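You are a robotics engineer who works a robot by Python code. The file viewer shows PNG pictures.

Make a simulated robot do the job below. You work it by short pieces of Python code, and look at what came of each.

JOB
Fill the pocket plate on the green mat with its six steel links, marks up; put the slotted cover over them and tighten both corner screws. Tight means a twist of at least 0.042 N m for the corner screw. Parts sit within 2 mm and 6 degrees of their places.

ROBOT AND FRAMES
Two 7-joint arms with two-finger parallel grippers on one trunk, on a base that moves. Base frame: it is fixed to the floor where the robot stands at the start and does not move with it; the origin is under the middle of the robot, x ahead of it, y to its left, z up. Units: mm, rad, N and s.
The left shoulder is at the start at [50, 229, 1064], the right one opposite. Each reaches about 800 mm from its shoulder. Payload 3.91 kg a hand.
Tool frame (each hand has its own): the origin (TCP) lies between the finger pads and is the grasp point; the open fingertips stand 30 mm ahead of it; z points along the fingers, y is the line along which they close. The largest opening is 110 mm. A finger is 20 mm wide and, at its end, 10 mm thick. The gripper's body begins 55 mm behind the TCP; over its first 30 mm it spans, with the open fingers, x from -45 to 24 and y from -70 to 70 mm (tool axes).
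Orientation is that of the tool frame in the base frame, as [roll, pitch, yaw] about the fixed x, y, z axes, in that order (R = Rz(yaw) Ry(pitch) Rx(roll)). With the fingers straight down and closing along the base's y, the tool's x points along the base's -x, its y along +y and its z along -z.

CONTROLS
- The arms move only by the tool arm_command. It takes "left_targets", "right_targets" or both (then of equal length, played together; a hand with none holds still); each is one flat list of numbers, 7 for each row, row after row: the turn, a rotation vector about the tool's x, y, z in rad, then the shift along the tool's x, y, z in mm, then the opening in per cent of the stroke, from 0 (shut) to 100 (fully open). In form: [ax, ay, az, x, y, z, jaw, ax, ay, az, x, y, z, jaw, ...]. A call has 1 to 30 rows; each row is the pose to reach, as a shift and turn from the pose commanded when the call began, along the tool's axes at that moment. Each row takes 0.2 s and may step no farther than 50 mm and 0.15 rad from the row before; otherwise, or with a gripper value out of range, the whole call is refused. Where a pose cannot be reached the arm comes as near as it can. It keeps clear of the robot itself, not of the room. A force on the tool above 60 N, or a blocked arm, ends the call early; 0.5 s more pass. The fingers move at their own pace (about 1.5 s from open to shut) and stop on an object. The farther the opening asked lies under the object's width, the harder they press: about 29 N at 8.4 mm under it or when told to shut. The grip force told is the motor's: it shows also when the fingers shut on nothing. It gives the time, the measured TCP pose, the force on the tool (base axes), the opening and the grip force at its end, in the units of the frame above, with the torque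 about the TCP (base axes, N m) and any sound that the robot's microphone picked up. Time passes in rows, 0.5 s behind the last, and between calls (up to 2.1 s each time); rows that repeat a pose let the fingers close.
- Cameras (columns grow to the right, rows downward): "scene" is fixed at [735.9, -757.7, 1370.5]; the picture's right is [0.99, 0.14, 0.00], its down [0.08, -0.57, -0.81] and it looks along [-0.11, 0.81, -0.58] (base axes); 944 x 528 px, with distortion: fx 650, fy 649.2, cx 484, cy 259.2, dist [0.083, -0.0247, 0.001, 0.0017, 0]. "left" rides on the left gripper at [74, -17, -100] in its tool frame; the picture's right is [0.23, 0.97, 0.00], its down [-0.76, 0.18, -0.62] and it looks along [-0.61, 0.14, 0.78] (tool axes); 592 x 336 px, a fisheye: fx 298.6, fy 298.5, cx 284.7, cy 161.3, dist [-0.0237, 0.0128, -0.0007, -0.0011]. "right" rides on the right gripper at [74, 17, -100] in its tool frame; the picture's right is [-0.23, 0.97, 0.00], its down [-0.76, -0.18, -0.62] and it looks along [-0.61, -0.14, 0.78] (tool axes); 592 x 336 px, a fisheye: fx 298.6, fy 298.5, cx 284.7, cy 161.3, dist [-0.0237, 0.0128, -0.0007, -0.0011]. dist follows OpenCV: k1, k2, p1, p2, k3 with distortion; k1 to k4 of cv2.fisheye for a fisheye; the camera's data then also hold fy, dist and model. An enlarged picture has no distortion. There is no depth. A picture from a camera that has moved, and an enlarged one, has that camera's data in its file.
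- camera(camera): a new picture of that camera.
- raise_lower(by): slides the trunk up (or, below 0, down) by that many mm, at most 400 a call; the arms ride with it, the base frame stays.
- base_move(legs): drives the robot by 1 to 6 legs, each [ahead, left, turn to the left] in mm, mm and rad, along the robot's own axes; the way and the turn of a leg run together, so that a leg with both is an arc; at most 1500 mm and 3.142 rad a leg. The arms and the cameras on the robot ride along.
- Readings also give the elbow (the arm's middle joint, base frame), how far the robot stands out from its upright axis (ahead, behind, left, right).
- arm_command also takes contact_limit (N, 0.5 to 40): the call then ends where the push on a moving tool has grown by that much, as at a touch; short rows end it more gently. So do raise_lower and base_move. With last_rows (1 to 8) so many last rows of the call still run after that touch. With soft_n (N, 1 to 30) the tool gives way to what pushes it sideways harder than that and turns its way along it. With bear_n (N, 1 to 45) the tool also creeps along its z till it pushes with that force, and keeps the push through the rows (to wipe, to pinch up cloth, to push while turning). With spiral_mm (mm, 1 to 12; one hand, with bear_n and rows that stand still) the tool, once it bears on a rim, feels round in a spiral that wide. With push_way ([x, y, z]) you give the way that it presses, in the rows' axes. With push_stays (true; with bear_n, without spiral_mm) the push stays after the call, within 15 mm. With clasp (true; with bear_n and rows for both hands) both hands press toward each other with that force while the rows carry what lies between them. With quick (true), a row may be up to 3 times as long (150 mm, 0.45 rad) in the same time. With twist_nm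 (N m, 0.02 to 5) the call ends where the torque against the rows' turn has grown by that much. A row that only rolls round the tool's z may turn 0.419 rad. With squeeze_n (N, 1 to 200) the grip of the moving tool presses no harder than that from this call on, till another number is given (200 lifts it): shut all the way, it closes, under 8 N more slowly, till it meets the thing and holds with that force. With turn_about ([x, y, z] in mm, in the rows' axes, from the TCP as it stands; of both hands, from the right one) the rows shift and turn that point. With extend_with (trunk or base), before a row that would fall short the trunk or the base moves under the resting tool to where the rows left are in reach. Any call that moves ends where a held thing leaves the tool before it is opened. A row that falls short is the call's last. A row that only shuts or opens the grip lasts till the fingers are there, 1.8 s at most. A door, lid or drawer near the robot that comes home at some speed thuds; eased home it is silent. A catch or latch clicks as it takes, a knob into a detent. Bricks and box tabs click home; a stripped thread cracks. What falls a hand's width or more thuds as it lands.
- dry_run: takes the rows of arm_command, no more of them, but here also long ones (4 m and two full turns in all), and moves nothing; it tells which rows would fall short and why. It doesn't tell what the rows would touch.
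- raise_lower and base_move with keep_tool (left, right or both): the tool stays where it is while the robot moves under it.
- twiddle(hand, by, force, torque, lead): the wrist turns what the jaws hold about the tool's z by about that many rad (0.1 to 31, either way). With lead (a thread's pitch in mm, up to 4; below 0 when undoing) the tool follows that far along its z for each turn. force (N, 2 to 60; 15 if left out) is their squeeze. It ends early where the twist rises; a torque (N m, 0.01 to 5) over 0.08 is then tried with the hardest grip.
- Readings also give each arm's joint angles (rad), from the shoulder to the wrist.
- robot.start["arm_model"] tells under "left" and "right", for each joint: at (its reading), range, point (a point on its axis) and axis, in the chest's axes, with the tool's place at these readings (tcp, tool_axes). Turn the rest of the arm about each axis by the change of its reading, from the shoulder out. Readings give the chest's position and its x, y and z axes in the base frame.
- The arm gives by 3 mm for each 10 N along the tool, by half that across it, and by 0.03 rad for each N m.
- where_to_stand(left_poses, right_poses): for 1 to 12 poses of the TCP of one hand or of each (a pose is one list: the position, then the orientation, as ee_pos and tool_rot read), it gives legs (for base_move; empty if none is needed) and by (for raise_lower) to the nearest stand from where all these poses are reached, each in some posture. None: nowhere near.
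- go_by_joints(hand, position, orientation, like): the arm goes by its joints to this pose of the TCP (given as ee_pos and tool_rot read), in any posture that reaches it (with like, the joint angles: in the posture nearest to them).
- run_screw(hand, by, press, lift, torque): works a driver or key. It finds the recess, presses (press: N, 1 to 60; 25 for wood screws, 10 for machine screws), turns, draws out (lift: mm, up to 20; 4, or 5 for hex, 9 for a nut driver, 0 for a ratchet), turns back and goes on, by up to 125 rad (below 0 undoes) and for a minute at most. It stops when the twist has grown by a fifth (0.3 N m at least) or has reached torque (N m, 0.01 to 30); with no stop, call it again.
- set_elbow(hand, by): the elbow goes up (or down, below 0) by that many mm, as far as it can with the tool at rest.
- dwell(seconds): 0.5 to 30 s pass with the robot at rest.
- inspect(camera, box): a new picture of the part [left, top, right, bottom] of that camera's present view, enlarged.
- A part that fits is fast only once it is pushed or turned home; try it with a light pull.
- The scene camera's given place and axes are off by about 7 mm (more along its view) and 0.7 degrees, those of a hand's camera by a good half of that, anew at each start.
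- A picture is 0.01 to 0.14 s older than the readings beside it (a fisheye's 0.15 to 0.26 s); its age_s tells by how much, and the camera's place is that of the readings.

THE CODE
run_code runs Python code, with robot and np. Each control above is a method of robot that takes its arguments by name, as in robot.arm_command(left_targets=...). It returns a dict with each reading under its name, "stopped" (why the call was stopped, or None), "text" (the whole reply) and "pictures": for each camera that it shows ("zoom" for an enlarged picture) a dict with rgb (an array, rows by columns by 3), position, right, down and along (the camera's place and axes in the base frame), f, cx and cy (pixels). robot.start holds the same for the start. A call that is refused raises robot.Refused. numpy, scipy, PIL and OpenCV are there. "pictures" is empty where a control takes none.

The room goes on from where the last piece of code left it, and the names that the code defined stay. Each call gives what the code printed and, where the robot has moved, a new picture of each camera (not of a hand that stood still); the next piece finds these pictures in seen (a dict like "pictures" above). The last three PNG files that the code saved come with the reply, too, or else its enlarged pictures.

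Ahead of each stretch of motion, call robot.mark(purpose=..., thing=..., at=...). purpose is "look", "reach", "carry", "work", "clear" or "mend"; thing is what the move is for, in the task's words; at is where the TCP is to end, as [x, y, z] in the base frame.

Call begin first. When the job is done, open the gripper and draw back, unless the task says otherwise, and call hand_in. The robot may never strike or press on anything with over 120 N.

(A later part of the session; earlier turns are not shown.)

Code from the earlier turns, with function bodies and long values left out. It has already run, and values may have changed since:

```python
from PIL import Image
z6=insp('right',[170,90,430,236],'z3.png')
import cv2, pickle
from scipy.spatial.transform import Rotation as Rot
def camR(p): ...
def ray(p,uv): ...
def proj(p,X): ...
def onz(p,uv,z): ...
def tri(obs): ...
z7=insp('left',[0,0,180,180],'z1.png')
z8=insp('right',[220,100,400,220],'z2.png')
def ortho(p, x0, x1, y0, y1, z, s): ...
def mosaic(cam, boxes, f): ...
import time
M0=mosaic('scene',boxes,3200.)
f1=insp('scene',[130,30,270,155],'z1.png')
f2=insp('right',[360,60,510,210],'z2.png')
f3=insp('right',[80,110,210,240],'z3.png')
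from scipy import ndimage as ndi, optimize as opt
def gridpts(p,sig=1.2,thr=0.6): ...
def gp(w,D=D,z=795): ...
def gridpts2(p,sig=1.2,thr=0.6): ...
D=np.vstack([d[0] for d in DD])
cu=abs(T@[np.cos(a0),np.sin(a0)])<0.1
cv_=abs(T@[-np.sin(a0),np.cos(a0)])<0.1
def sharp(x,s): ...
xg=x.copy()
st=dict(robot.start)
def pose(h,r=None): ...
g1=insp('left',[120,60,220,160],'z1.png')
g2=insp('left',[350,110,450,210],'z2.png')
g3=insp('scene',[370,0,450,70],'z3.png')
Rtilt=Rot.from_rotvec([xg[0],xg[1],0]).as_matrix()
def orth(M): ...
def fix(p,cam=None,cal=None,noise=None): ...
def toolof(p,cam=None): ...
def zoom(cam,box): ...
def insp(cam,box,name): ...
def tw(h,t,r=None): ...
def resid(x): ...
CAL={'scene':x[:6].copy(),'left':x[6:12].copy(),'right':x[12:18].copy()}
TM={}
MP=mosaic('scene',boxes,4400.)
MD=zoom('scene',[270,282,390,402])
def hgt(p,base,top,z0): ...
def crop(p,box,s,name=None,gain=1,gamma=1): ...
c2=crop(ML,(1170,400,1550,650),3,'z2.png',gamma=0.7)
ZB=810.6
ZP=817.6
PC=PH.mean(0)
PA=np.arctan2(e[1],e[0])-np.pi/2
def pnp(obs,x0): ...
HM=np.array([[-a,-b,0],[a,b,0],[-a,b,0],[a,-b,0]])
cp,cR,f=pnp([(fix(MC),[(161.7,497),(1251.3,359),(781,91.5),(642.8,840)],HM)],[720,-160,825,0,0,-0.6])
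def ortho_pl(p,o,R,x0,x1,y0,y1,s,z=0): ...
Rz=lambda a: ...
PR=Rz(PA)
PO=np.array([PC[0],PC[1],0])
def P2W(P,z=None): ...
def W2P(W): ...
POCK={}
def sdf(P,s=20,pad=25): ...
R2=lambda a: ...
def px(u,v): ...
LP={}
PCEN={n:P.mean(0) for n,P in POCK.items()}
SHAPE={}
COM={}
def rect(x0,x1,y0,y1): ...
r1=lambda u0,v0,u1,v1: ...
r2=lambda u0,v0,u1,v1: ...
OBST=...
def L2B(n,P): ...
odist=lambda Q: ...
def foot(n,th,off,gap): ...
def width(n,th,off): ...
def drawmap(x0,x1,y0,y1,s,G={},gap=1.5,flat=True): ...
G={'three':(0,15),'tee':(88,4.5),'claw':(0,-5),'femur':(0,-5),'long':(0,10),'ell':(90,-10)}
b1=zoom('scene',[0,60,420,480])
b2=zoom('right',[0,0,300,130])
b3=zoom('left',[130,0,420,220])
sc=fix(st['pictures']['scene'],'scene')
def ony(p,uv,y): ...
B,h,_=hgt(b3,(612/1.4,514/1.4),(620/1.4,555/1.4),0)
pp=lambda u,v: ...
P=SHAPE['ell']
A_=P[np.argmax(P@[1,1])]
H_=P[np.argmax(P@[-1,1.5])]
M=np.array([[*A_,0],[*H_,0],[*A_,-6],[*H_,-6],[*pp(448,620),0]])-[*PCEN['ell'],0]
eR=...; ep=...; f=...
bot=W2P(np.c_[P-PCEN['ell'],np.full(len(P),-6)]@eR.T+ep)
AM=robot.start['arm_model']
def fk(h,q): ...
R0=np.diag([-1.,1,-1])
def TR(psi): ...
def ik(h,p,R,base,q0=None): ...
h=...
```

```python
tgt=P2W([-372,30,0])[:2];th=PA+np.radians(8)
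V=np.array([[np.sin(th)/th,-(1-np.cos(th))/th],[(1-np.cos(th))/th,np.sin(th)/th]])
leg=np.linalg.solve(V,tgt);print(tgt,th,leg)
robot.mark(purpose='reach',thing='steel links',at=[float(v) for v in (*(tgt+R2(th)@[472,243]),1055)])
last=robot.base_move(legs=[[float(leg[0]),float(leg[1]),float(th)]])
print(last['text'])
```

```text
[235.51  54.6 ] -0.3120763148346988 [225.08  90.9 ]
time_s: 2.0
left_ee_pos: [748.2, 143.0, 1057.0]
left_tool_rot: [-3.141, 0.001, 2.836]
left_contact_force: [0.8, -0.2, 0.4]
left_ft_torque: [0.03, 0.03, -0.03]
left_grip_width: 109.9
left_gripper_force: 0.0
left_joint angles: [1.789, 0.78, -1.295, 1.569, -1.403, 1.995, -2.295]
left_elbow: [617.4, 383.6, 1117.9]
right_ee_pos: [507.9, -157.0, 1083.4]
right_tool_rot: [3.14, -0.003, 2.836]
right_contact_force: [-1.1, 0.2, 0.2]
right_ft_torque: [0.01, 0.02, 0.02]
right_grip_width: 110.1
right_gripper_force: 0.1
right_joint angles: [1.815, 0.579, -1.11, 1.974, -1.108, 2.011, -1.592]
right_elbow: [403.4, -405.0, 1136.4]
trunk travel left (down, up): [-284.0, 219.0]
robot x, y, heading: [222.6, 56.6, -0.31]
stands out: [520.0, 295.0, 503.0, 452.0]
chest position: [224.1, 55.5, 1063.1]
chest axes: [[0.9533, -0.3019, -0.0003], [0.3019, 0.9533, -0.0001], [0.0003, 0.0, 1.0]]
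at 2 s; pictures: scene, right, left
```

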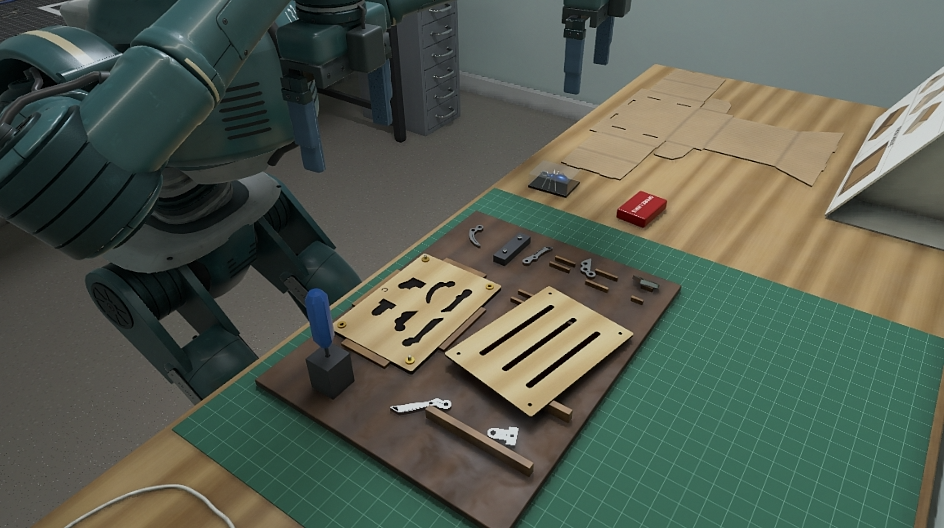

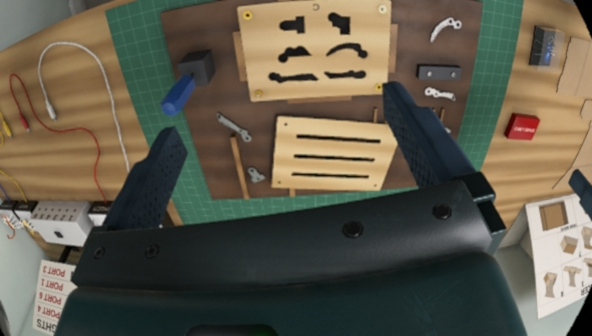

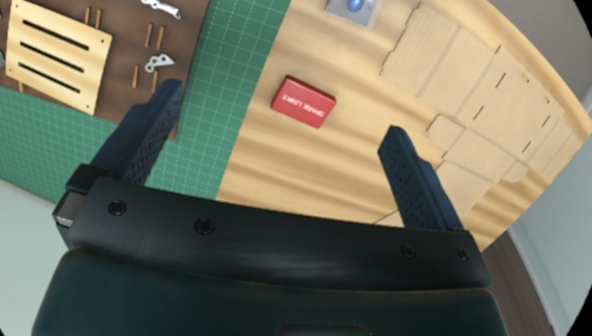

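```python
def resample(P,step=0.8,smooth=2):
    P=ndi.gaussian_filter1d(P.astype(float),smooth,axis=0,mode='wrap') if smooth else P
    Q=np.vstack([P,P[:1]]);s=np.r_[0,np.cumsum(np.linalg.norm(np.diff(Q,axis=0),axis=1))]
    at=lambda t:np.c_[np.interp(t%s[-1],s,Q[:,0]),np.interp(t%s[-1],s,Q[:,1])]
    t=np.arange(0,s[-1],step);X=at(t);T=at(t+0.5)-at(t-0.5);L=np.linalg.norm(T,axis=1);T/=L[:,None]
    area=np.sum(Q[:-1,0]*Q[1:,1]-Q[1:,0]*Q[:-1,1]);N=np.c_[T[:,1],-T[:,0]]*np.sign(area)
    k=L>0.97
    return np.c_[X[k],np.zeros(k.sum())],np.c_[N[k],np.zeros(k.sum())]
def circ(c,r,n=24):
    a=np.arange(n)*2*np.pi/n;N=np.c_[np.cos(a),np.sin(a),np.zeros(n)];return np.array(c)+r*N,N
def seg(a,b,nrm,step=3):
    n=int(np.linalg.norm(np.subtract(b,a))/step)+1;return np.linspace(a,b,n),np.tile(np.array(nrm,float),(n,1))
def cat(ms): return np.vstack([m[0] for m in ms]),np.vstack([m[1] for m in ms])
# normals point from bright to dark
PMOD={n:(lambda m:(m[0],-m[1]))(resample(P,1.0)) for n,P in POCK.items()}
LMOD={n:resample(SHAPE[n]-PCEN[n],0.7,1) for n in POCK}
CMOD=cat([seg([s*66.7,-88,0],[s*66.7,88,0],[s,0,0]) for s in(1,-1)]+[seg([-60,s*94.4,0],[60,s*94.4,0],[0,s,0],2) for s in(1,-1)]+[seg([c+s*3.95,-60,0],[c+s*3.95,60,0],[-s,0,0],5) for s in(1,-1) for c in(-35.7,0,35.7)]+[(lambda m:(m[0],-m[1]))(circ(c,2.25,16)) for c in HM])
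def edges(p,X,N,rng,pol=1,thr=8):
    if 'flt' not in p: p['flt']=cv2.GaussianBlur(p['rgb'].astype(np.float32),(0,0),1.0)
    u=proj(p,X);up=np.cross(N,p.get('up',np.array([0,0,1.])))
    T=proj(p,X+0.2*up)-u;T/=np.linalg.norm(T,axis=1,keepdims=True)+1e-9
    n=np.c_[T[:,1],-T[:,0]];dn=((proj(p,X+0.2*N)-u)*n).sum(1)/0.2;n*=np.sign(dn)[:,None];sc=abs(dn)
    rp=np.maximum(rng*sc,2.5);t=np.linspace(-1,1,61)[None]*rp[:,None]
    def samp(t):
        q=(u[:,None]+t[...,None]*n[:,None]).astype(np.float32);return cv2.remap(p['flt'],q[...,0],q[...,1],cv2.INTER_LINEAR,borderMode=cv2.BORDER_REPLICATE)
    d=samp(t-1)-samp(t+1)
    g=d.mean(2)*pol if pol else np.linalg.norm(d,axis=2)/1.73
    g=ndi.gaussian_filter1d(g,1.5,axis=1)
    k=np.argmax(g*(1-0.3*np.linspace(-1,1,61)**2),1);i=np.arange(len(k))
    for _ in range(4):
        kk=np.clip(k,1,59);k=np.where(g[i,kk+1]>g[i,kk],kk+1,np.where(g[i,kk-1]>g[i,kk],kk-1,kk))
    H,W=p['rgb'].shape[:2];ok=(k>1)&(k<59)&(g[i,k]>thr)&(u[:,0]>3)&(u[:,1]>3)&(u[:,0]<W-4)&(u[:,1]<H-4)&((X-p['position'])@p['along']>10)
    return ok,u+t[i,k][:,None]*n,n,sc
def raybox(o,X,lo,hi):
    d=X-o;d[abs(d)<1e-9]=1e-9;a=(np.array(lo)-o)/d;b=(np.array(hi)-o)/d
    t0=np.minimum(a,b).max(1);t1=np.maximum(a,b).min(1);return (t0<t1)&(t0<1)&(t1>0)
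def hidden(p,X,hands,m=0.5):
    out=np.zeros(len(X),bool)
    for (tp,tR,w) in hands:
        o=(p['position']-tp)@tR;Y=(X-tp)@tR;h=w/2
        for lo,hi in(([-10-m,h-m,0],[10+m,h+10+m,30+m]),([-10-m,-h-10-m,0],[10+m,-h+m,30+m]),([-12,h-m,-55],[12,h+18,6]),([-12,-h-18,-55],[12,-h+m,6]),([-24,-72,-85],[24,72,-55])):
            out|=raybox(o,Y,lo,hi)
    return out
def camat(p,tp,tR,h=None):
    h=h or p['cam'];q=dict(p);q['position']=tp+tR@TM[h][0];q['right'],q['down'],q['along']=(tR@TM[h][1]).T;return q
def prep(p):
    p['flt']=cv2.GaussianBlur(p['rgb'].astype(np.float32),(0,0),1.0);return p
def xf(m,p,R): return m[0]@R.T+p,m[1]@R.T
def dpose(p,R,x): return p+x[:3],Rot.from_rotvec(x[3:6]).as_matrix()@R
def localize(h,pics,models,p0,R0_,w,rngs=(4,2,1,0.5),srot=0.01,verbose=True):
    # models: list of (X,N) in world; each gets its own edge bias
    x=np.zeros(6+len(models))
    for rng in rngs:
        tp,tR=dpose(p0,R0_,x);data=[]
        for p in pics:
            q=camat(p,tp,tR)
            for j,(X,N) in enumerate(models):
                ok,u,n,sc=edges(q,X,N,rng);ok&=~hidden(q,X,[(tp,tR,w)])
                if ok.sum()>3:data.append((p,X[ok],u[ok],n[ok],sc[ok],j))
        def res(x):
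            tp,tR=dpose(p0,R0_,x)
            return np.concatenate([(((proj(camat(p,tp,tR),X)-u)*n).sum(1)/sc+x[6+j])/0.1 for p,X,u,n,sc,j in data]+[x[:3]/5,x[3:6]/srot,x[6:]/0.1])
        r=opt.least_squares(res,x,loss='cauchy',f_scale=max(1,rng*2),x_scale='jac');x=r.x
    sd=np.sqrt(np.diag(np.linalg.inv(r.jac.T@r.jac)))
    if verbose: print('loc',h,'d',x[:3],np.degrees(x[3:6]),'bias',x[6:],'sd',sd[:3],'n',len(r.fun),'med',np.median(abs(r.fun)).round(2)*0.1)
    return dpose(p0,R0_,x)
def overlay(q,models,name=None,s=1,hands=()):
    im=cv2.resize(q['rgb'],None,fx=s,fy=s,interpolation=cv2.INTER_CUBIC)
    for j,m in enumerate(models):
        X=m[0][~hidden(q,m[0],hands)] if hands else m[0]
        for u in proj(q,X) if len(X) else []:
            if abs(u).max()<5000: cv2.circle(im,(int(round((u[0]+.5)*s-.5)),int(round((u[1]+.5)*s-.5))),1,[(255,0,0),(0,255,0),(255,0,255),(0,255,255)][j%4],-1)
    if name: Image.fromarray(im).save(name)
    return im
def lookat(cam,W,tp=None,tR=None,pad=4,minw=None):
    base=fix(st['pictures']['scene'],'scene') if cam=='scene' else camat(st['pictures'][cam],tp,tR,cam)
    uv=proj(base,W);lo=uv.min(0)-pad;hi=uv.max(0)+pad;c=(lo+hi)/2;H,Wd=base['rgb'].shape[:2]
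    sz=np.maximum(hi-lo,minw or ([110,60] if cam=='scene' else [80,80]));sz=np.minimum(sz,[Wd,H])
    lo=np.clip(c-sz/2,0,np.array([Wd,H])-sz);return prep(zoom(cam,np.round([*lo,*(lo+sz)])))
def linkpose(n): return P2W(LP[n][:2],ZB+6),PR@Rz(LP[n][2])
PW={n:xf(PMOD[n],PO+[0,0,ZP],PR) for n in POCK}
tp,tR=pose('right',last)
pa=lookat('right',cat(list(PW.values()))[0],tp,tR,pad=15);pb=lookat('right',xf(CMOD,cp,cR)[0],tp,tR);pc_=lookat('right',np.vstack([xf(LMOD[n],*linkpose(n))[0] for n in('claw','femur')]),tp,tR)
mods=[cat(list(PW.values())),xf(CMOD,cp,cR),cat([xf(LMOD[n],*linkpose(n)) for n in('claw','femur')])]
lp,lR=localize('right',[pa,pb,pc_],mods,tp,tR,110)
print(lp,tp,toolof(pa)[0])
Image.fromarray(np.hstack([overlay(camat(p,lp,lR),mods) for p in(pa,pb,pc_)])).save('z1.png')
tp,tR=pose('left',last)
pd=lookat('left',xf(CMOD,cp,cR)[0],tp,tR);pe=prep(zoom('left',[110,0,230,140]))
mods=[xf(CMOD,cp,cR),cat([xf(LMOD[n],*linkpose(n)) for n in('three','femur')])]
lp2,lR2=localize('left',[pd,pe],mods,tp,tR,110)
print(lp2,tp,toolof(pd)[0])
Image.fromarray(np.hstack([overlay(camat(p,lp2,lR2),mods) for p in(pd,pe)])).save('z2.png')
h1=zoom('scene',[260,0,420,180]);h2=zoom('scene',[540,0,640,100])
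TIPS=lambda w:cat([seg([-10,s*w/2,30],[10,s*w/2,30],[0,0,1],2) for s in(1,-1)]+[seg([a*10,s*w/2,10],[a*10,s*w/2,30],[0,0,1],2) for s in(1,-1) for a in(1,-1)])
Image.fromarray(np.vstack([overlay(fix(h1),[xf(TIPS(110),lp,lR)],s=1.4),overlay(fix(h2),[xf(TIPS(110),lp2,lR2)],s=1.4)])).save('z3.png')
```

```text
loc right d [-4.76  5.6   2.76] [-0.8   0.01 -0.4 ] bias [0.03 0.36 0.11] sd [0.06 0.08 0.07] n 1561 med 0.145
[ 503.14 -151.4  1086.16] [ 507.9 -157.  1083.4] [ 508.87 -156.65 1082.17]
loc left d [-5.08 -0.54  1.67] [ 0.17 -0.1  -0.04] bias [0.28 0.51] sd [0.1  0.06 0.17] n 693 med 0.1
[ 743.12  142.46 1058.67] [ 748.2  143.  1057. ] [ 746.59  142.35 1054.26]
at 2 s; pictures: z1.png, z2.png, z3.png
```

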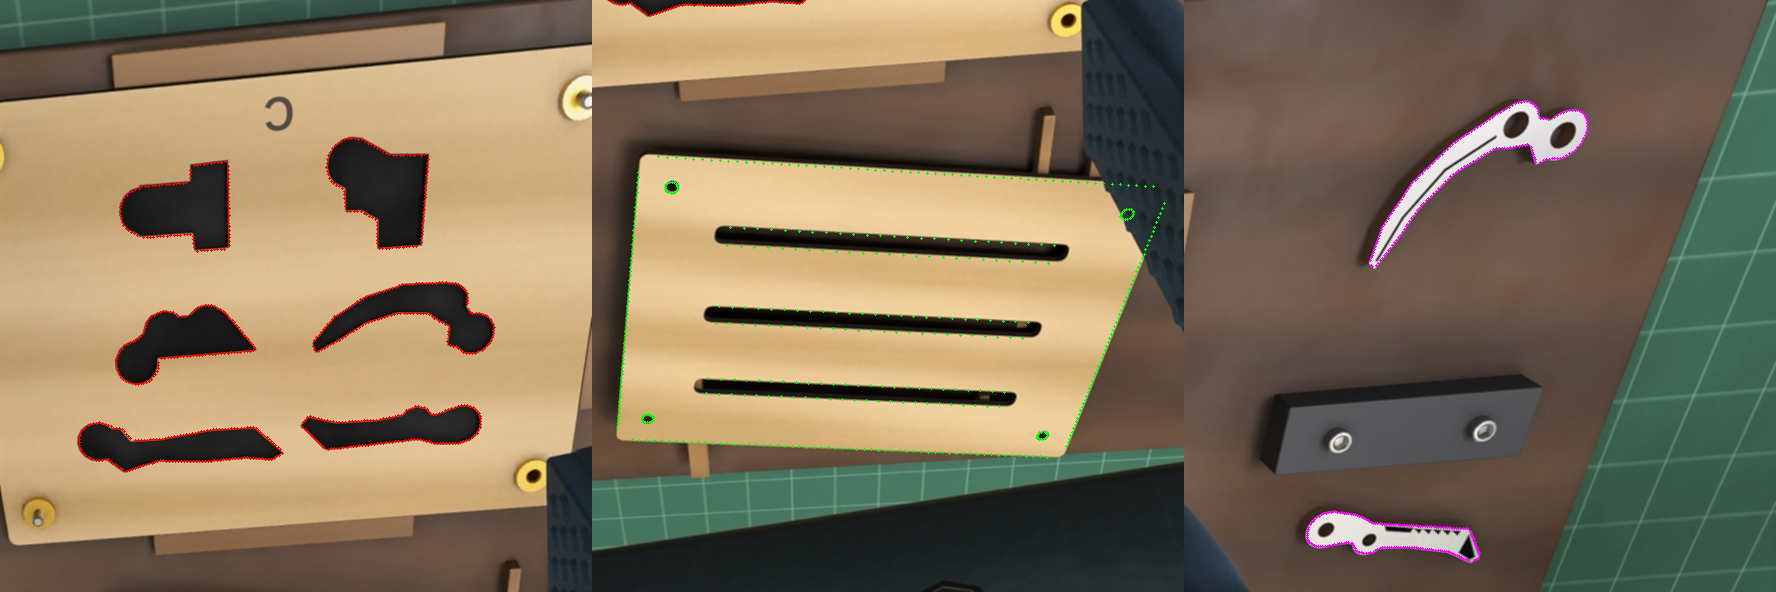

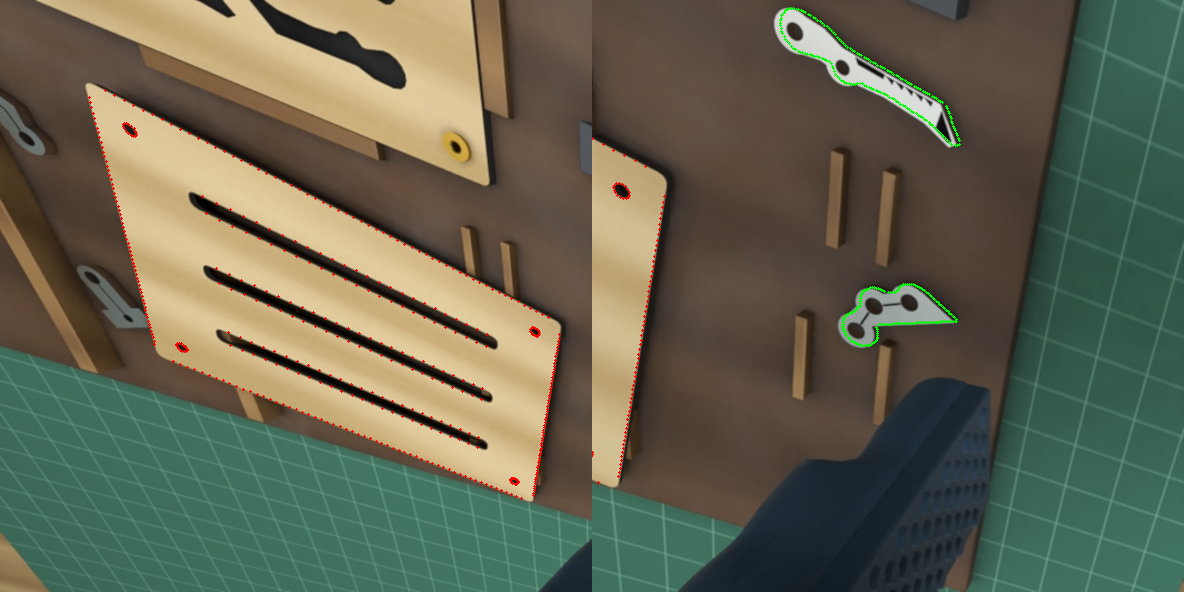

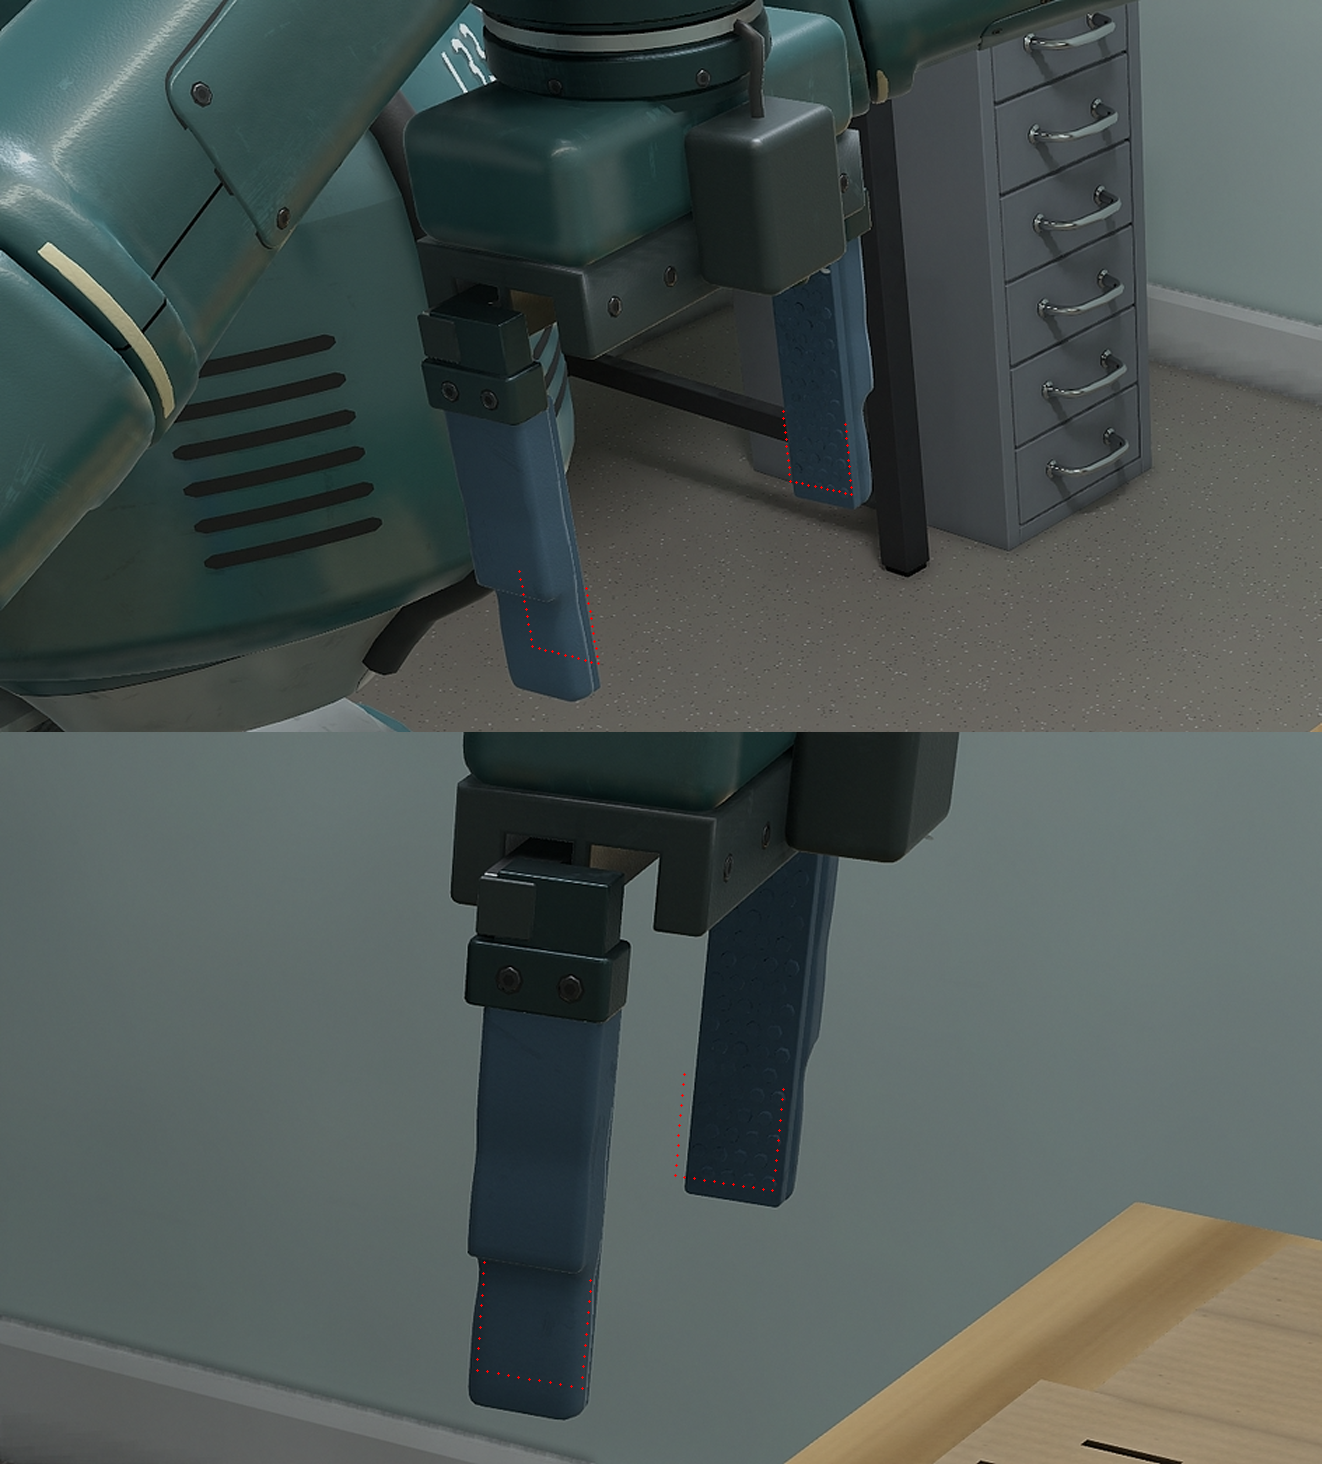

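```python
gr=[prep(zoom('right',b)) for b in([90,0,230,140],[170,120,400,240],[440,0,560,180])]
gl=[prep(zoom('left',b)) for b in([160,0,300,200],[0,90,130,230])]
pr2=prep(zoom('right',[205,105,285,190]))
SC=fix(M0);C=SC['position'].copy()
Ry_=Rot.from_rotvec(CAL['scene'][3:]).as_matrix()
d=D@Rtilt.T@Ry_.T;ZM=799.4;Pg=(C+d*((ZM-C[2])/d[:,2])[:,None])[:,:2]
ga=xg[2]+CAL['scene'][5];GE=np.array([[np.cos(ga),np.sin(ga)],[-np.sin(ga),np.cos(ga)]])
GS=[];GO=[]
for c,e in zip((cu,cv_),GE):
    u=Pg[c]@e;ss=np.arange(19.9,20.1,0.001);k=np.argmax([abs(np.exp(2j*np.pi*u/s).mean()) for s in ss]);GS.append(ss[k]);GO.append(np.angle(np.exp(2j*np.pi*u/ss[k]).mean())/2/np.pi*ss[k])
GS=np.array(GS);GO=np.array(GO);print(GS,GO,np.degrees(ga))
def tool_from_cam(p):
    h=p['cam'];sg=1 if h=='right' else -1;a=np.radians(13.17)*sg
    al=np.array([-0.6227*np.cos(a),-0.6227*np.sin(a),0.7825]);ri=np.array([-np.sin(a),np.cos(a),0])
    R=orth(camR(p))@orth(np.array([ri,np.cross(al,ri),al]).T).T
    return p['position']-R@[74,17.3*sg,-100],R
for p,r_ in((z8,st),(z7,st),(pa,last),(pd,last)):
    a,b=tool_from_cam(p);c,d_=pose(p['cam'],r_);print(a-c,Rot.from_matrix(b@d_.T).as_rotvec()*1000)
SHOTS=[dict(h='right',r=st,pics=[prep(z8),prep(z6)],grid=[z6,z8],tips=[(f1,(585,281),[10,55,30]),(f1,(649,286),[-10,55,30])]),
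 dict(h='left',r=st,pics=[prep(z7)],grid=[z7,g1],tips=[(g3,(504,248),[10,55,30]),(g3,(594,251),[-10,55,30])]),
 dict(h='right',r=last,pics=[pa,pb,pc_,pr2],grid=gr,tips=[(h1,(793/1.4,497/1.4),[10,55,30]),(h1,(856/1.4,509/1.4),[-10,55,30])]),
 dict(h='left',r=last,pics=[pd,pe],grid=gl,tips=[(h2,(684/1.4,461/1.4),[10,55,30]),(h2,(781/1.4,476/1.4),[-10,55,30])])]
WM=[cat(list(PW.values())),xf(CMOD,cp,cR),cat([xf(LMOD[n],*linkpose(n)) for n in LP])]
HT=[(f2,(69,173),[10,55,30]),(f2,(71,271),[-10,55,30]),(f3,(460,113),[10,-55,30]),(f3,(514,209),[-10,-55,30]),(g1,(393,176),[10,-55,30]),(g1,(393,342),[-10,-55,30]),(g2,(218,115),[10,55,30]),(g2,(140,256),[-10,55,30])]
TM0=dict(TM)
for s in SHOTS:
    a,b=tool_from_cam(s['pics'][0]);c,d_=pose(s['h'],s['r']);s['p0']=(a+c)/2;s['R0']=orth(b+d_)
    s['gp']=[(lambda ab:(ab[0][::6],ab[1][::6]))(gridpts2(p,1.5,0.3)) for p in s['grid']]
# x: 0:3 map->base shift,3 yaw,4 scale,5:8 eps(cover,links,mat),8:20 mounts,20:22 focal,22: shots
def unpack(x):
    for i,h in enumerate(('left','right')): TM[h]=dpose(*TM0[h],x[8+6*i:14+6*i])
    return [dpose(s['p0'],s['R0'],x[22+9*i:28+9*i]) for i,s in enumerate(SHOTS)]
def scl(X,e): return C+(X-C)*(1-e/550)
def cf(p,tp,tR,x):
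    q=camat(p,tp,tR);q['f']=p['f']*(1+x[20+(p['cam']=='right')]);return q
def runba(x,rngs,sf):
  for rng in rngs:
    T=unpack(x);E=[];GD=[]
    for i,s in enumerate(SHOTS):
        for p in s['pics']:
            q=cf(p,*T[i],x)
            for j,(X,N) in enumerate(WM):
                Y=scl(X,[0,x[5],x[6]][j]);ok,u,n,sc_=edges(q,Y,N,rng,thr=15);ok&=~hidden(q,Y,[(*T[i],110)],2)
                if ok.sum()>3:E.append((i,p,j,X[ok][::2],u[ok][::2],n[ok][::2],sc_[ok][::2]))
        for p,(a,b) in zip(s['grid'],s['gp']):
            if len(a)<5: continue
            q=cf(p,*T[i],x);t=(onz(q,b,ZM)-onz(q,a,ZM))[:,:2];t=abs(t@GE.T)/np.linalg.norm(t,axis=1,keepdims=True);k=t.argmin(1);ok=t.min(1)<0.12
            GD.append((i,p,a[ok],k[ok]))
    def res(x):
        T=unpack(x);r=[];r2=[]
        for i,p,j,X,u,n,sc_ in E: r.append((((proj(cf(p,*T[i],x),scl(X,[0,x[5],x[6]][j]))-u)*n).sum(1)/sc_+x[28+9*i+j])/0.3)
        for i,p,a,k in GD:
            Y=onz(cf(p,*T[i],x),a,scl(np.array([0,0,ZM]),x[7])[2]);Y=C+(Y-C)/(1-x[7]/550)
            u=(Y[:,:2]*GE[k]).sum(1);r.append(((u-GO[k]+GS[k]/2)%GS[k]-GS[k]/2)/0.3)
        r=np.concatenate(r);c=max(0.7,rng*1.5);r=np.sign(r)*c*np.sqrt(np.log1p((r/c)**2))
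        for i,s in enumerate(SHOTS):
            Bp=PC+x[:3]+(1+x[4])*Rz(x[3])@(T[i][0]-PC)
            r2+=[(Bp-s['p0'])/1.0,Rot.from_matrix(Rz(x[3])@T[i][1]@s['R0'].T).as_rotvec()/0.0015]
        for i,s in enumerate(SHOTS):
            for p,uv,t in s['tips']: r2.append((proj(fix(p),T[i][0]+T[i][1]@t/(1+x[4]))[0]-uv)/2)
        for p,uv,t in HT: r2.append((proj(cf(p,np.zeros(3),np.eye(3),x),np.array(t)/(1+x[4]))[0]-uv)/3)
        r2+=[x[20:22]/sf]+[x[28+9*i:31+9*i]/0.3 for i in range(len(SHOTS))]
        r2=np.concatenate(r2);res.n=len(r2);return np.r_[r2,r]
    r=opt.least_squares(res,x,x_scale='jac',max_nfev=12);x=r.x
    print(rng,x[:3],np.degrees(x[3]).round(2),x[4].round(4),x[5:8],x[20:22]*100,np.median(abs(r.fun[res.n:]))*0.3)
  print(r.fun[:res.n]);unpack(x)
  for h in TM: print(h,TM[h][0],np.degrees(x[11:14] if h=='left' else x[17:20]))
  print('sd',np.sqrt(np.diag(np.linalg.inv(r.jac.T@r.jac)))[:22])
  return x
t=time.time();xb=runba(np.zeros(22+9*4),(4,2,1,0.6),1e-5);print(time.time()-t)
xb2=runba(xb.copy(),(1,0.6),0.02)
```

```text
[20.   19.99] [-5.46 -6.52] -25.81851847120872
[-0.24 -0.43  1.35] [-0.9  -2.54 -1.51]
[1.71 1.96 0.28] [ 0.16 -2.13  0.62]
[0.61 0.02 0.13] [ 0.19 -1.3  -1.22]
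[ 0.62  0.7  -2.47] [ 0.61  0.38 -0.12]
4 [ 3.22 -0.77  1.  ] 0.21 -0.0012 [-1.15 -0.08  2.31] [-0. -0.] 0.08591401329859381
2 [ 3.3  -0.8   1.04] 0.22 -0.0013 [-1.22 -0.02  2.29] [-0.  0.] 0.06621662365758418
1 [ 3.31 -0.79  1.04] 0.22 -0.0013 [-1.22 -0.01  2.3 ] [-0.  0.] 0.06698388255631636
0.6 [ 3.33 -0.79  1.04] 0.22 -0.0013 [-1.21 -0.    2.3 ] [-0.  0.] 0.06511554246162911
[ 2.28  0.15 -0.64  0.07  0.28 -0.06  0.57 -1.36 -0.11 -0.39 -0.11  0.8  -0.78  1.12  0.23 -0.27 -0.23 -0.36 -2.07  0.09  0.52  0.1   0.24 -0.89 -0.7   0.59
  0.18  0.17 -0.59  0.14 -0.39  0.71 -0.92 -1.27 -1.45 -0.59 -1.11 -1.29 -0.98 -1.04 -0.62  0.29 -0.79  0.13  0.87 -0.51  1.03  0.76  2.12 -0.49  1.07  1.25
 -1.14 -0.26 -1.99  1.25 -0.07  0.03  0.72  0.76  0.97  1.16  1.24  0.98  0.17  0.33  0.29  0.37  0.56  0.51]
left [  75.52  -20.6  -102.68] [-0.1  -0.05 -0.19]
right [  75.47   22.13 -102.42] [ 0.16 -0.1  -0.12]
sd [0.62 0.6  0.7  0.   0.   0.01 0.01 0.01 0.22 0.27 0.22 0.   0.   0.   0.27 0.34 0.28 0.   0.   0.   0.   0.  ]
9.916959762573242
1 [ 3.3  -0.8   1.06] 0.22 -0.0014 [-1.21 -0.01  2.29] [-0.08  0.06] 0.06547836250348785
0.6 [ 3.32 -0.8   1.06] 0.22 -0.0014 [-1.21 -0.01  2.29] [-0.07  0.06] 0.06331344308282963
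[ 2.24  0.17 -0.64  0.06  0.27 -0.09  0.6  -1.37 -0.08 -0.4  -0.11  0.84 -0.81  1.14  0.2  -0.27 -0.22 -0.36 -2.03  0.06  0.52  0.08  0.24 -0.86 -0.77  0.56
  0.1   0.15 -0.49  0.06 -0.29  0.63 -0.95 -1.26 -1.47 -0.57 -0.99 -1.28 -0.86 -1.03 -0.7   0.36 -0.85  0.15  0.99 -0.49  1.13  0.76  2.08 -0.6   1.03  1.18
 -1.1  -0.34 -1.97  1.19 -0.04  0.03  0.72  0.74  0.95  1.18  1.31  0.97  0.17  0.32  0.29  0.35  0.55  0.51]
left [  75.38  -20.6  -102.61] [-0.11 -0.04 -0.2 ]
right [  75.63   22.16 -102.6 ] [ 0.16 -0.11 -0.12]
sd [0.62 0.61 0.7  0.   0.   0.01 0.01 0.01 0.23 0.27 0.23 0.   0.   0.   0.29 0.34 0.31 0.   0.   0.   0.   0.  ]
at 2 s; pictures: 059_zoom.png, 060_zoom.png, 061_zoom.png
```

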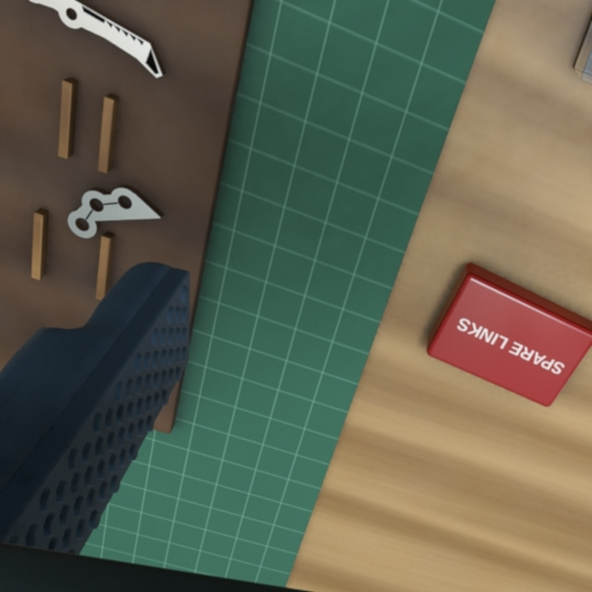

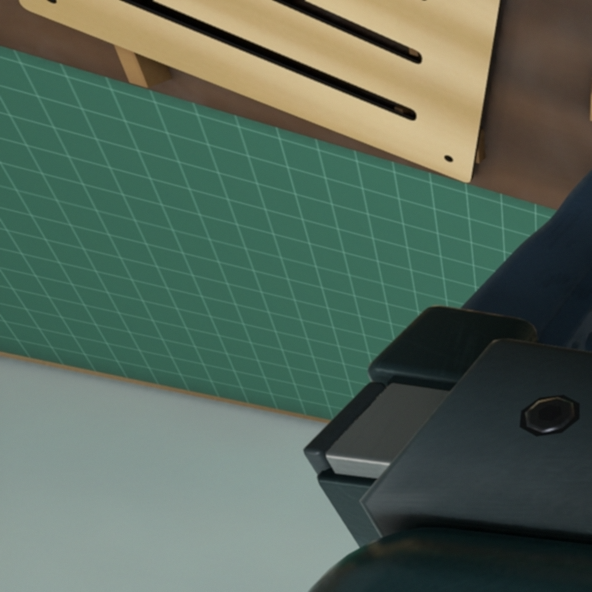

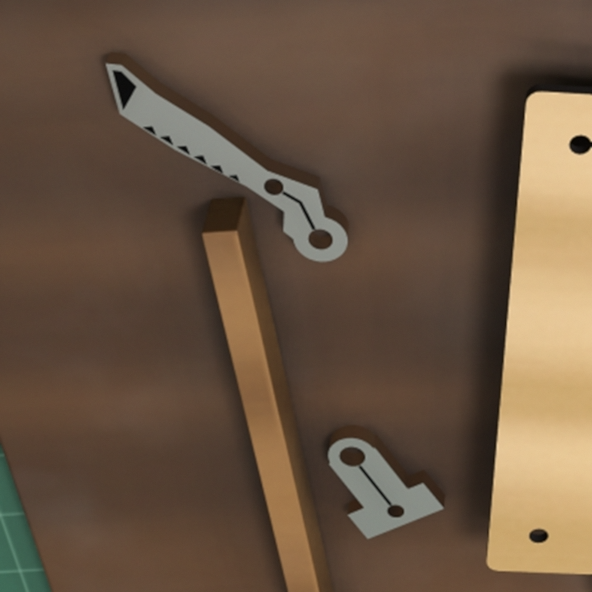

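```python
Tb=unpack(xb)
cp=scl(cp,xb[5]);CMOD=(CMOD[0]*(1-xb[5]/550),CMOD[1])
def m2b(p): return PC+xb[:3]+(1+xb[4])*Rz(xb[3])@(np.array(p)-PC)
def b2m(p): return PC+Rz(-xb[3])@(np.array(p)-PC-xb[:3])/(1+xb[4])
def rd(h,r=None):
    p,R=pose(h,r or last);return b2m(p),Rz(-xb[3])@R
CUR={'right':Tb[2],'left':Tb[3]};JAW={'left':110.,'right':110.}
from scipy.interpolate import PchipInterpolator as PCH
def psi_of(R):
    M=PR.T@R@R0;return np.degrees(np.arctan2(M[1,0]-M[0,1],M[0,0]+M[1,1]))
def show(p,R):
    t=W2P(p+R@[0,0,30]);return 'tip %s psi %.2f tilt %s'%(t,psi_of(R),np.degrees((PR.T@R[:,2])[:2]))
def rows_of(h,poses,jaws):
    p0,R0_=CUR[h];out=[]
    for (p,R),j in zip(poses,jaws):
        out+=[*Rot.from_matrix(R0_.T@R).as_rotvec(),*(R0_.T@(p-p0)),min(100,max(0,j/1.1))]
    return [float(v) for v in out]
def trap(N,a,b,ramp=2.5):
    t=np.arange(N)+0.5;v=np.clip(np.minimum(t-a,b-t)/ramp,0,1);return np.cumsum(v)/v.sum()
def plan(h,p1,R1,N,turn=None,ztop=None,k0=0,k1=0,jaw=None,kj=None,zk=None):
    # flowing path: xy and turn run over rows k0..N-k1, z rises first and sinks last (about the fingertips)
    p0,Ra=CUR[h];t0=p0+Ra@[0,0,30];t1=p1+R1@[0,0,30]
    d=(psi_of(R1)-psi_of(Ra)+180)%360-180
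    if turn is not None: d+=360*round((turn-d)/360)
    d=np.radians(d);rest=Rot.from_matrix(R1@(Rz(d)@Ra).T).as_rotvec()
    s=trap(N,k0,N-k1,(N-k0-k1)/2.5);sr=trap(N,k0,N-k1,2.)
    i=np.arange(1,N+1)
    if zk is not None: ks=[-1,0]+[k for k,_ in zk]+[N,N+1];z=PCH(ks,[t0[2]]*2+[v for _,v in zk]+[t1[2]]*2)(i)
    else: z=t0[2]+(t1[2]-t0[2])*trap(N,0,N,N/2.5)
    poses=[]
    for k in range(N):
        R=Rot.from_rotvec(rest*sr[k]).as_matrix()@Rz(d*sr[k])@Ra;t=t0+(t1-t0)*s[k];t[2]=z[k];poses.append((t-R@[0,0,30],R))
    j1=JAW[h] if jaw is None else jaw;kj=kj or (k0,max(k0+1,N-k1-2))
    jaws=[JAW[h] if k<kj[0] else j1 for k in range(N)]
    return poses,jaws
def report(r,hs):
    print('stopped:',r['stopped'],'t',r['time_s'],[l for l in r['text'].split('\n') if not any(l.startswith(k) for k in('left_','right_','time_s','trunk','robot x','stands','chest'))])
    for h in hs: print(h,'read',show(*rd(h,r)),'F',r[h+'_contact_force'],'T',r[h+'_ft_torque'],'w',r[h+'_grip_width'],r[h+'_gripper_force'],'\n   q',r[h+'_joint angles'],'elbow',W2P(r[h+'_elbow']),'chest z',r['chest position'][2])
def run(plans,dry=False,**kw):
    global last
    a={h+'_targets':rows_of(h,*pl) for h,pl in plans.items()}
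    if dry: t=robot.dry_run(**a)['text'];print('DRY',t);return t
    last=robot.arm_command(**a,**kw)
    for h,pl in plans.items():
        JAW[h]=pl[1][-1];print('aim ',show(*pl[0][-1]))
        CUR[h]=pl[0][-1] if not last['stopped'] and np.linalg.norm(rd(h)[0]-pl[0][-1][0])<5 else rd(h)
    report(last,plans);return last
def mark(purpose,thing,p): robot.mark(purpose=purpose,thing=thing,at=[round(float(v),1) for v in m2b(p)])
def grasp(n,thd,off,psi_near,ztip,lp=None):
    lo,hi,_,_,e,t=width(n,np.radians(thd),off)
    p,R=lp or linkpose(n)
    c=p+R@np.r_[COM[n]+e*(lo+hi)/2+t*off-PCEN[n],-6+ztip+30]
    Rs=[R@Rz(np.radians(thd-90+k))@R0 for k in(0,180)]
    return c,min(Rs,key=lambda R:abs((psi_of(R)-psi_near+180)%360-180)),hi-lo
gp_,gR,w=grasp('claw',0,-5,125,2.2);print(show(gp_,gR),w,show(*CUR['left']))
pl=plan('left',gp_+[0,0,14],gR,19,k1=1,jaw=17)
t=run({'left':pl},dry=True)
```

```text
tip [-37.38 171.11 812.8 ] psi 124.89 tilt [0. 0.] 9.150000000000002 tip [  46.93  332.46 1025.56] psi 8.07 tilt [ 0.02 -0.02]
DRY every row is in reach
at 2 s; pictures: scene
```

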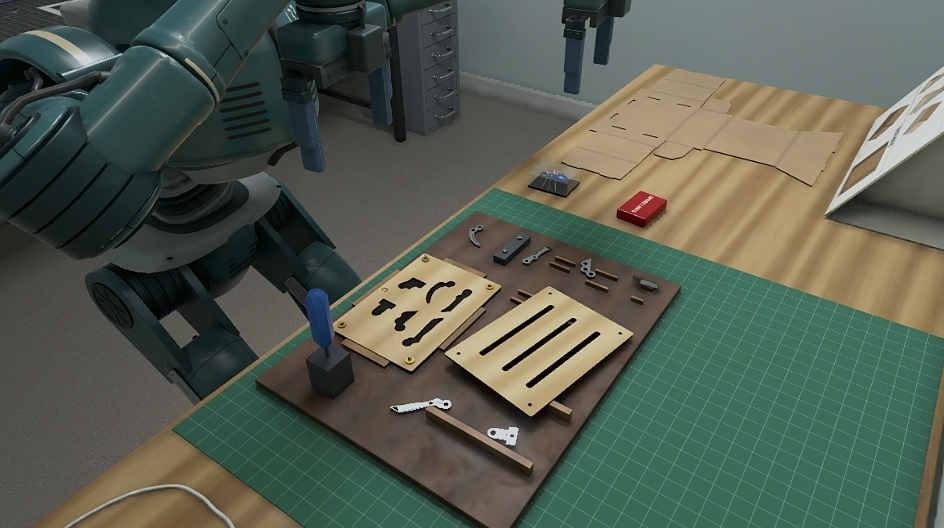

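```python
mark('reach','steel link (curved)',gp_)
run({'left':pl})
ONBOARD=set(LP);PLACED={}
def static_models(excl=()):
    ms=[cat([PW[n] for n in POCK if n not in PLACED and n not in excl]+[PEDGE]),xf(CMOD,cp,cR)]
    l=[xf(LMOD[n],*linkpose(n)) for n in ONBOARD if n not in excl]
    return ms+([cat(l)] if l else [])
# plate rim from the scene mosaic
rim=xf(cat([seg([s*66.7,-88,0],[s*66.7,88,0],[s,0,0],2) for s in(1,-1)]+[seg([-60,s*94.6,0],[60,s*94.6,0],[0,s,0],2) for s in(1,-1)]),PO+[0,0,ZP],PR)
q=prep(fix(MP));ok,u,n_,sc_=edges(q,*rim,1.5);Y=W2P(onz(q,u,ZP));Np=rim[1]@PR
for nn in([1,0],[-1,0],[0,1],[0,-1]):
    m=ok&(Np[:,:2]@nn>0.9);k=int(nn[0]==0);c_=np.polyfit(Y[m,1-k],Y[m,k],1);g_=abs(np.polyval(c_,Y[:,1-k])-Y[:,k])<0.3;c_=np.polyfit(Y[m&g_,1-k],Y[m&g_,k],1);print(nn,c_[1].round(2),np.degrees(c_[0]).round(3))
    m=Np[:,:2]@nn>0.9;Y[m,k]=np.polyval(c_,Y[m,1-k])
PEDGE=(P2W(Y),rim[1])
def loc(h,excl=(),extra=(),boxes=([60,10,290,215],[250,10,500,215]),srot=0.005,name='z1.png',rngs=(4,2,1,0.5)):
    tp,tR=rd(h);w=last[h+'_grip_width']
    pics=[prep(zoom(h,b)) for b in boxes]+list(extra);ms=static_models(excl)
    old=CUR[h];CUR[h]=localize(h,pics,ms,(tp+old[0])/2,tR,w,srot=srot,rngs=rngs)
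    print('seen',show(*CUR[h]),' vs aim',(CUR[h][0]+CUR[h][1]@[0,0,30]-old[0]-old[1]@[0,0,30])@PR)
    if name: Image.fromarray(np.hstack([overlay(camat(p,*CUR[h]),ms,hands=[(*CUR[h],w)]) for p in pics])).save(name)
    return pics
pz=lookat('left',xf(LMOD['claw'],*linkpose('claw'))[0],*CUR['left'],pad=12)
pics=loc('left',extra=[pz])
sz=lookat('scene',[CUR['left'][0]-[0,0,30]])
w=last['left_grip_width']
overlay(fix(sz),[xf(TIPS(w),*CUR['left'])],'z2.png',1.3);overlay(camat(pz,*CUR['left']),[xf(TIPS(w),*CUR['left'])],'z3.png',1.5);
```

```text
aim  tip [-37.38 171.11 826.8 ] psi 124.89 tilt [-0. -0.]
stopped: None t 6.1 ["left joints allow a turn about the tool's z of: [3.316, -2.618]"]
left read tip [-34.58 171.79 825.11] psi 125.21 tilt [0.04 0.31] F [0.0, -0.4, 0.5] T [0.01, 0.01, -0.01] w 17.0 0.1 
   q [1.682, 0.599, -1.751, 2.08, -1.55, 1.426, 0.372] elbow [-122.25  455.39 1088.8 ] chest z 1063.0
[1, 0] 66.32 -0.062
[-1, 0] -67.18 -0.06
[0, 1] 94.94 0.092
[0, -1] -94.27 0.015
loc left d [1.12 0.28 1.47] [-0.2  -0.02 -0.48] bias [0.04 0.   0.08] sd [0.17 0.12 0.18] n 199 med 0.023000000000000003
seen tip [-35.03 172.19 827.42] psi 124.74 tilt [0.14 0.14]  vs aim [2.35 1.08 0.62]
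at 6 s; pictures: scene, left, z1.png, z2.png, z3.png
```

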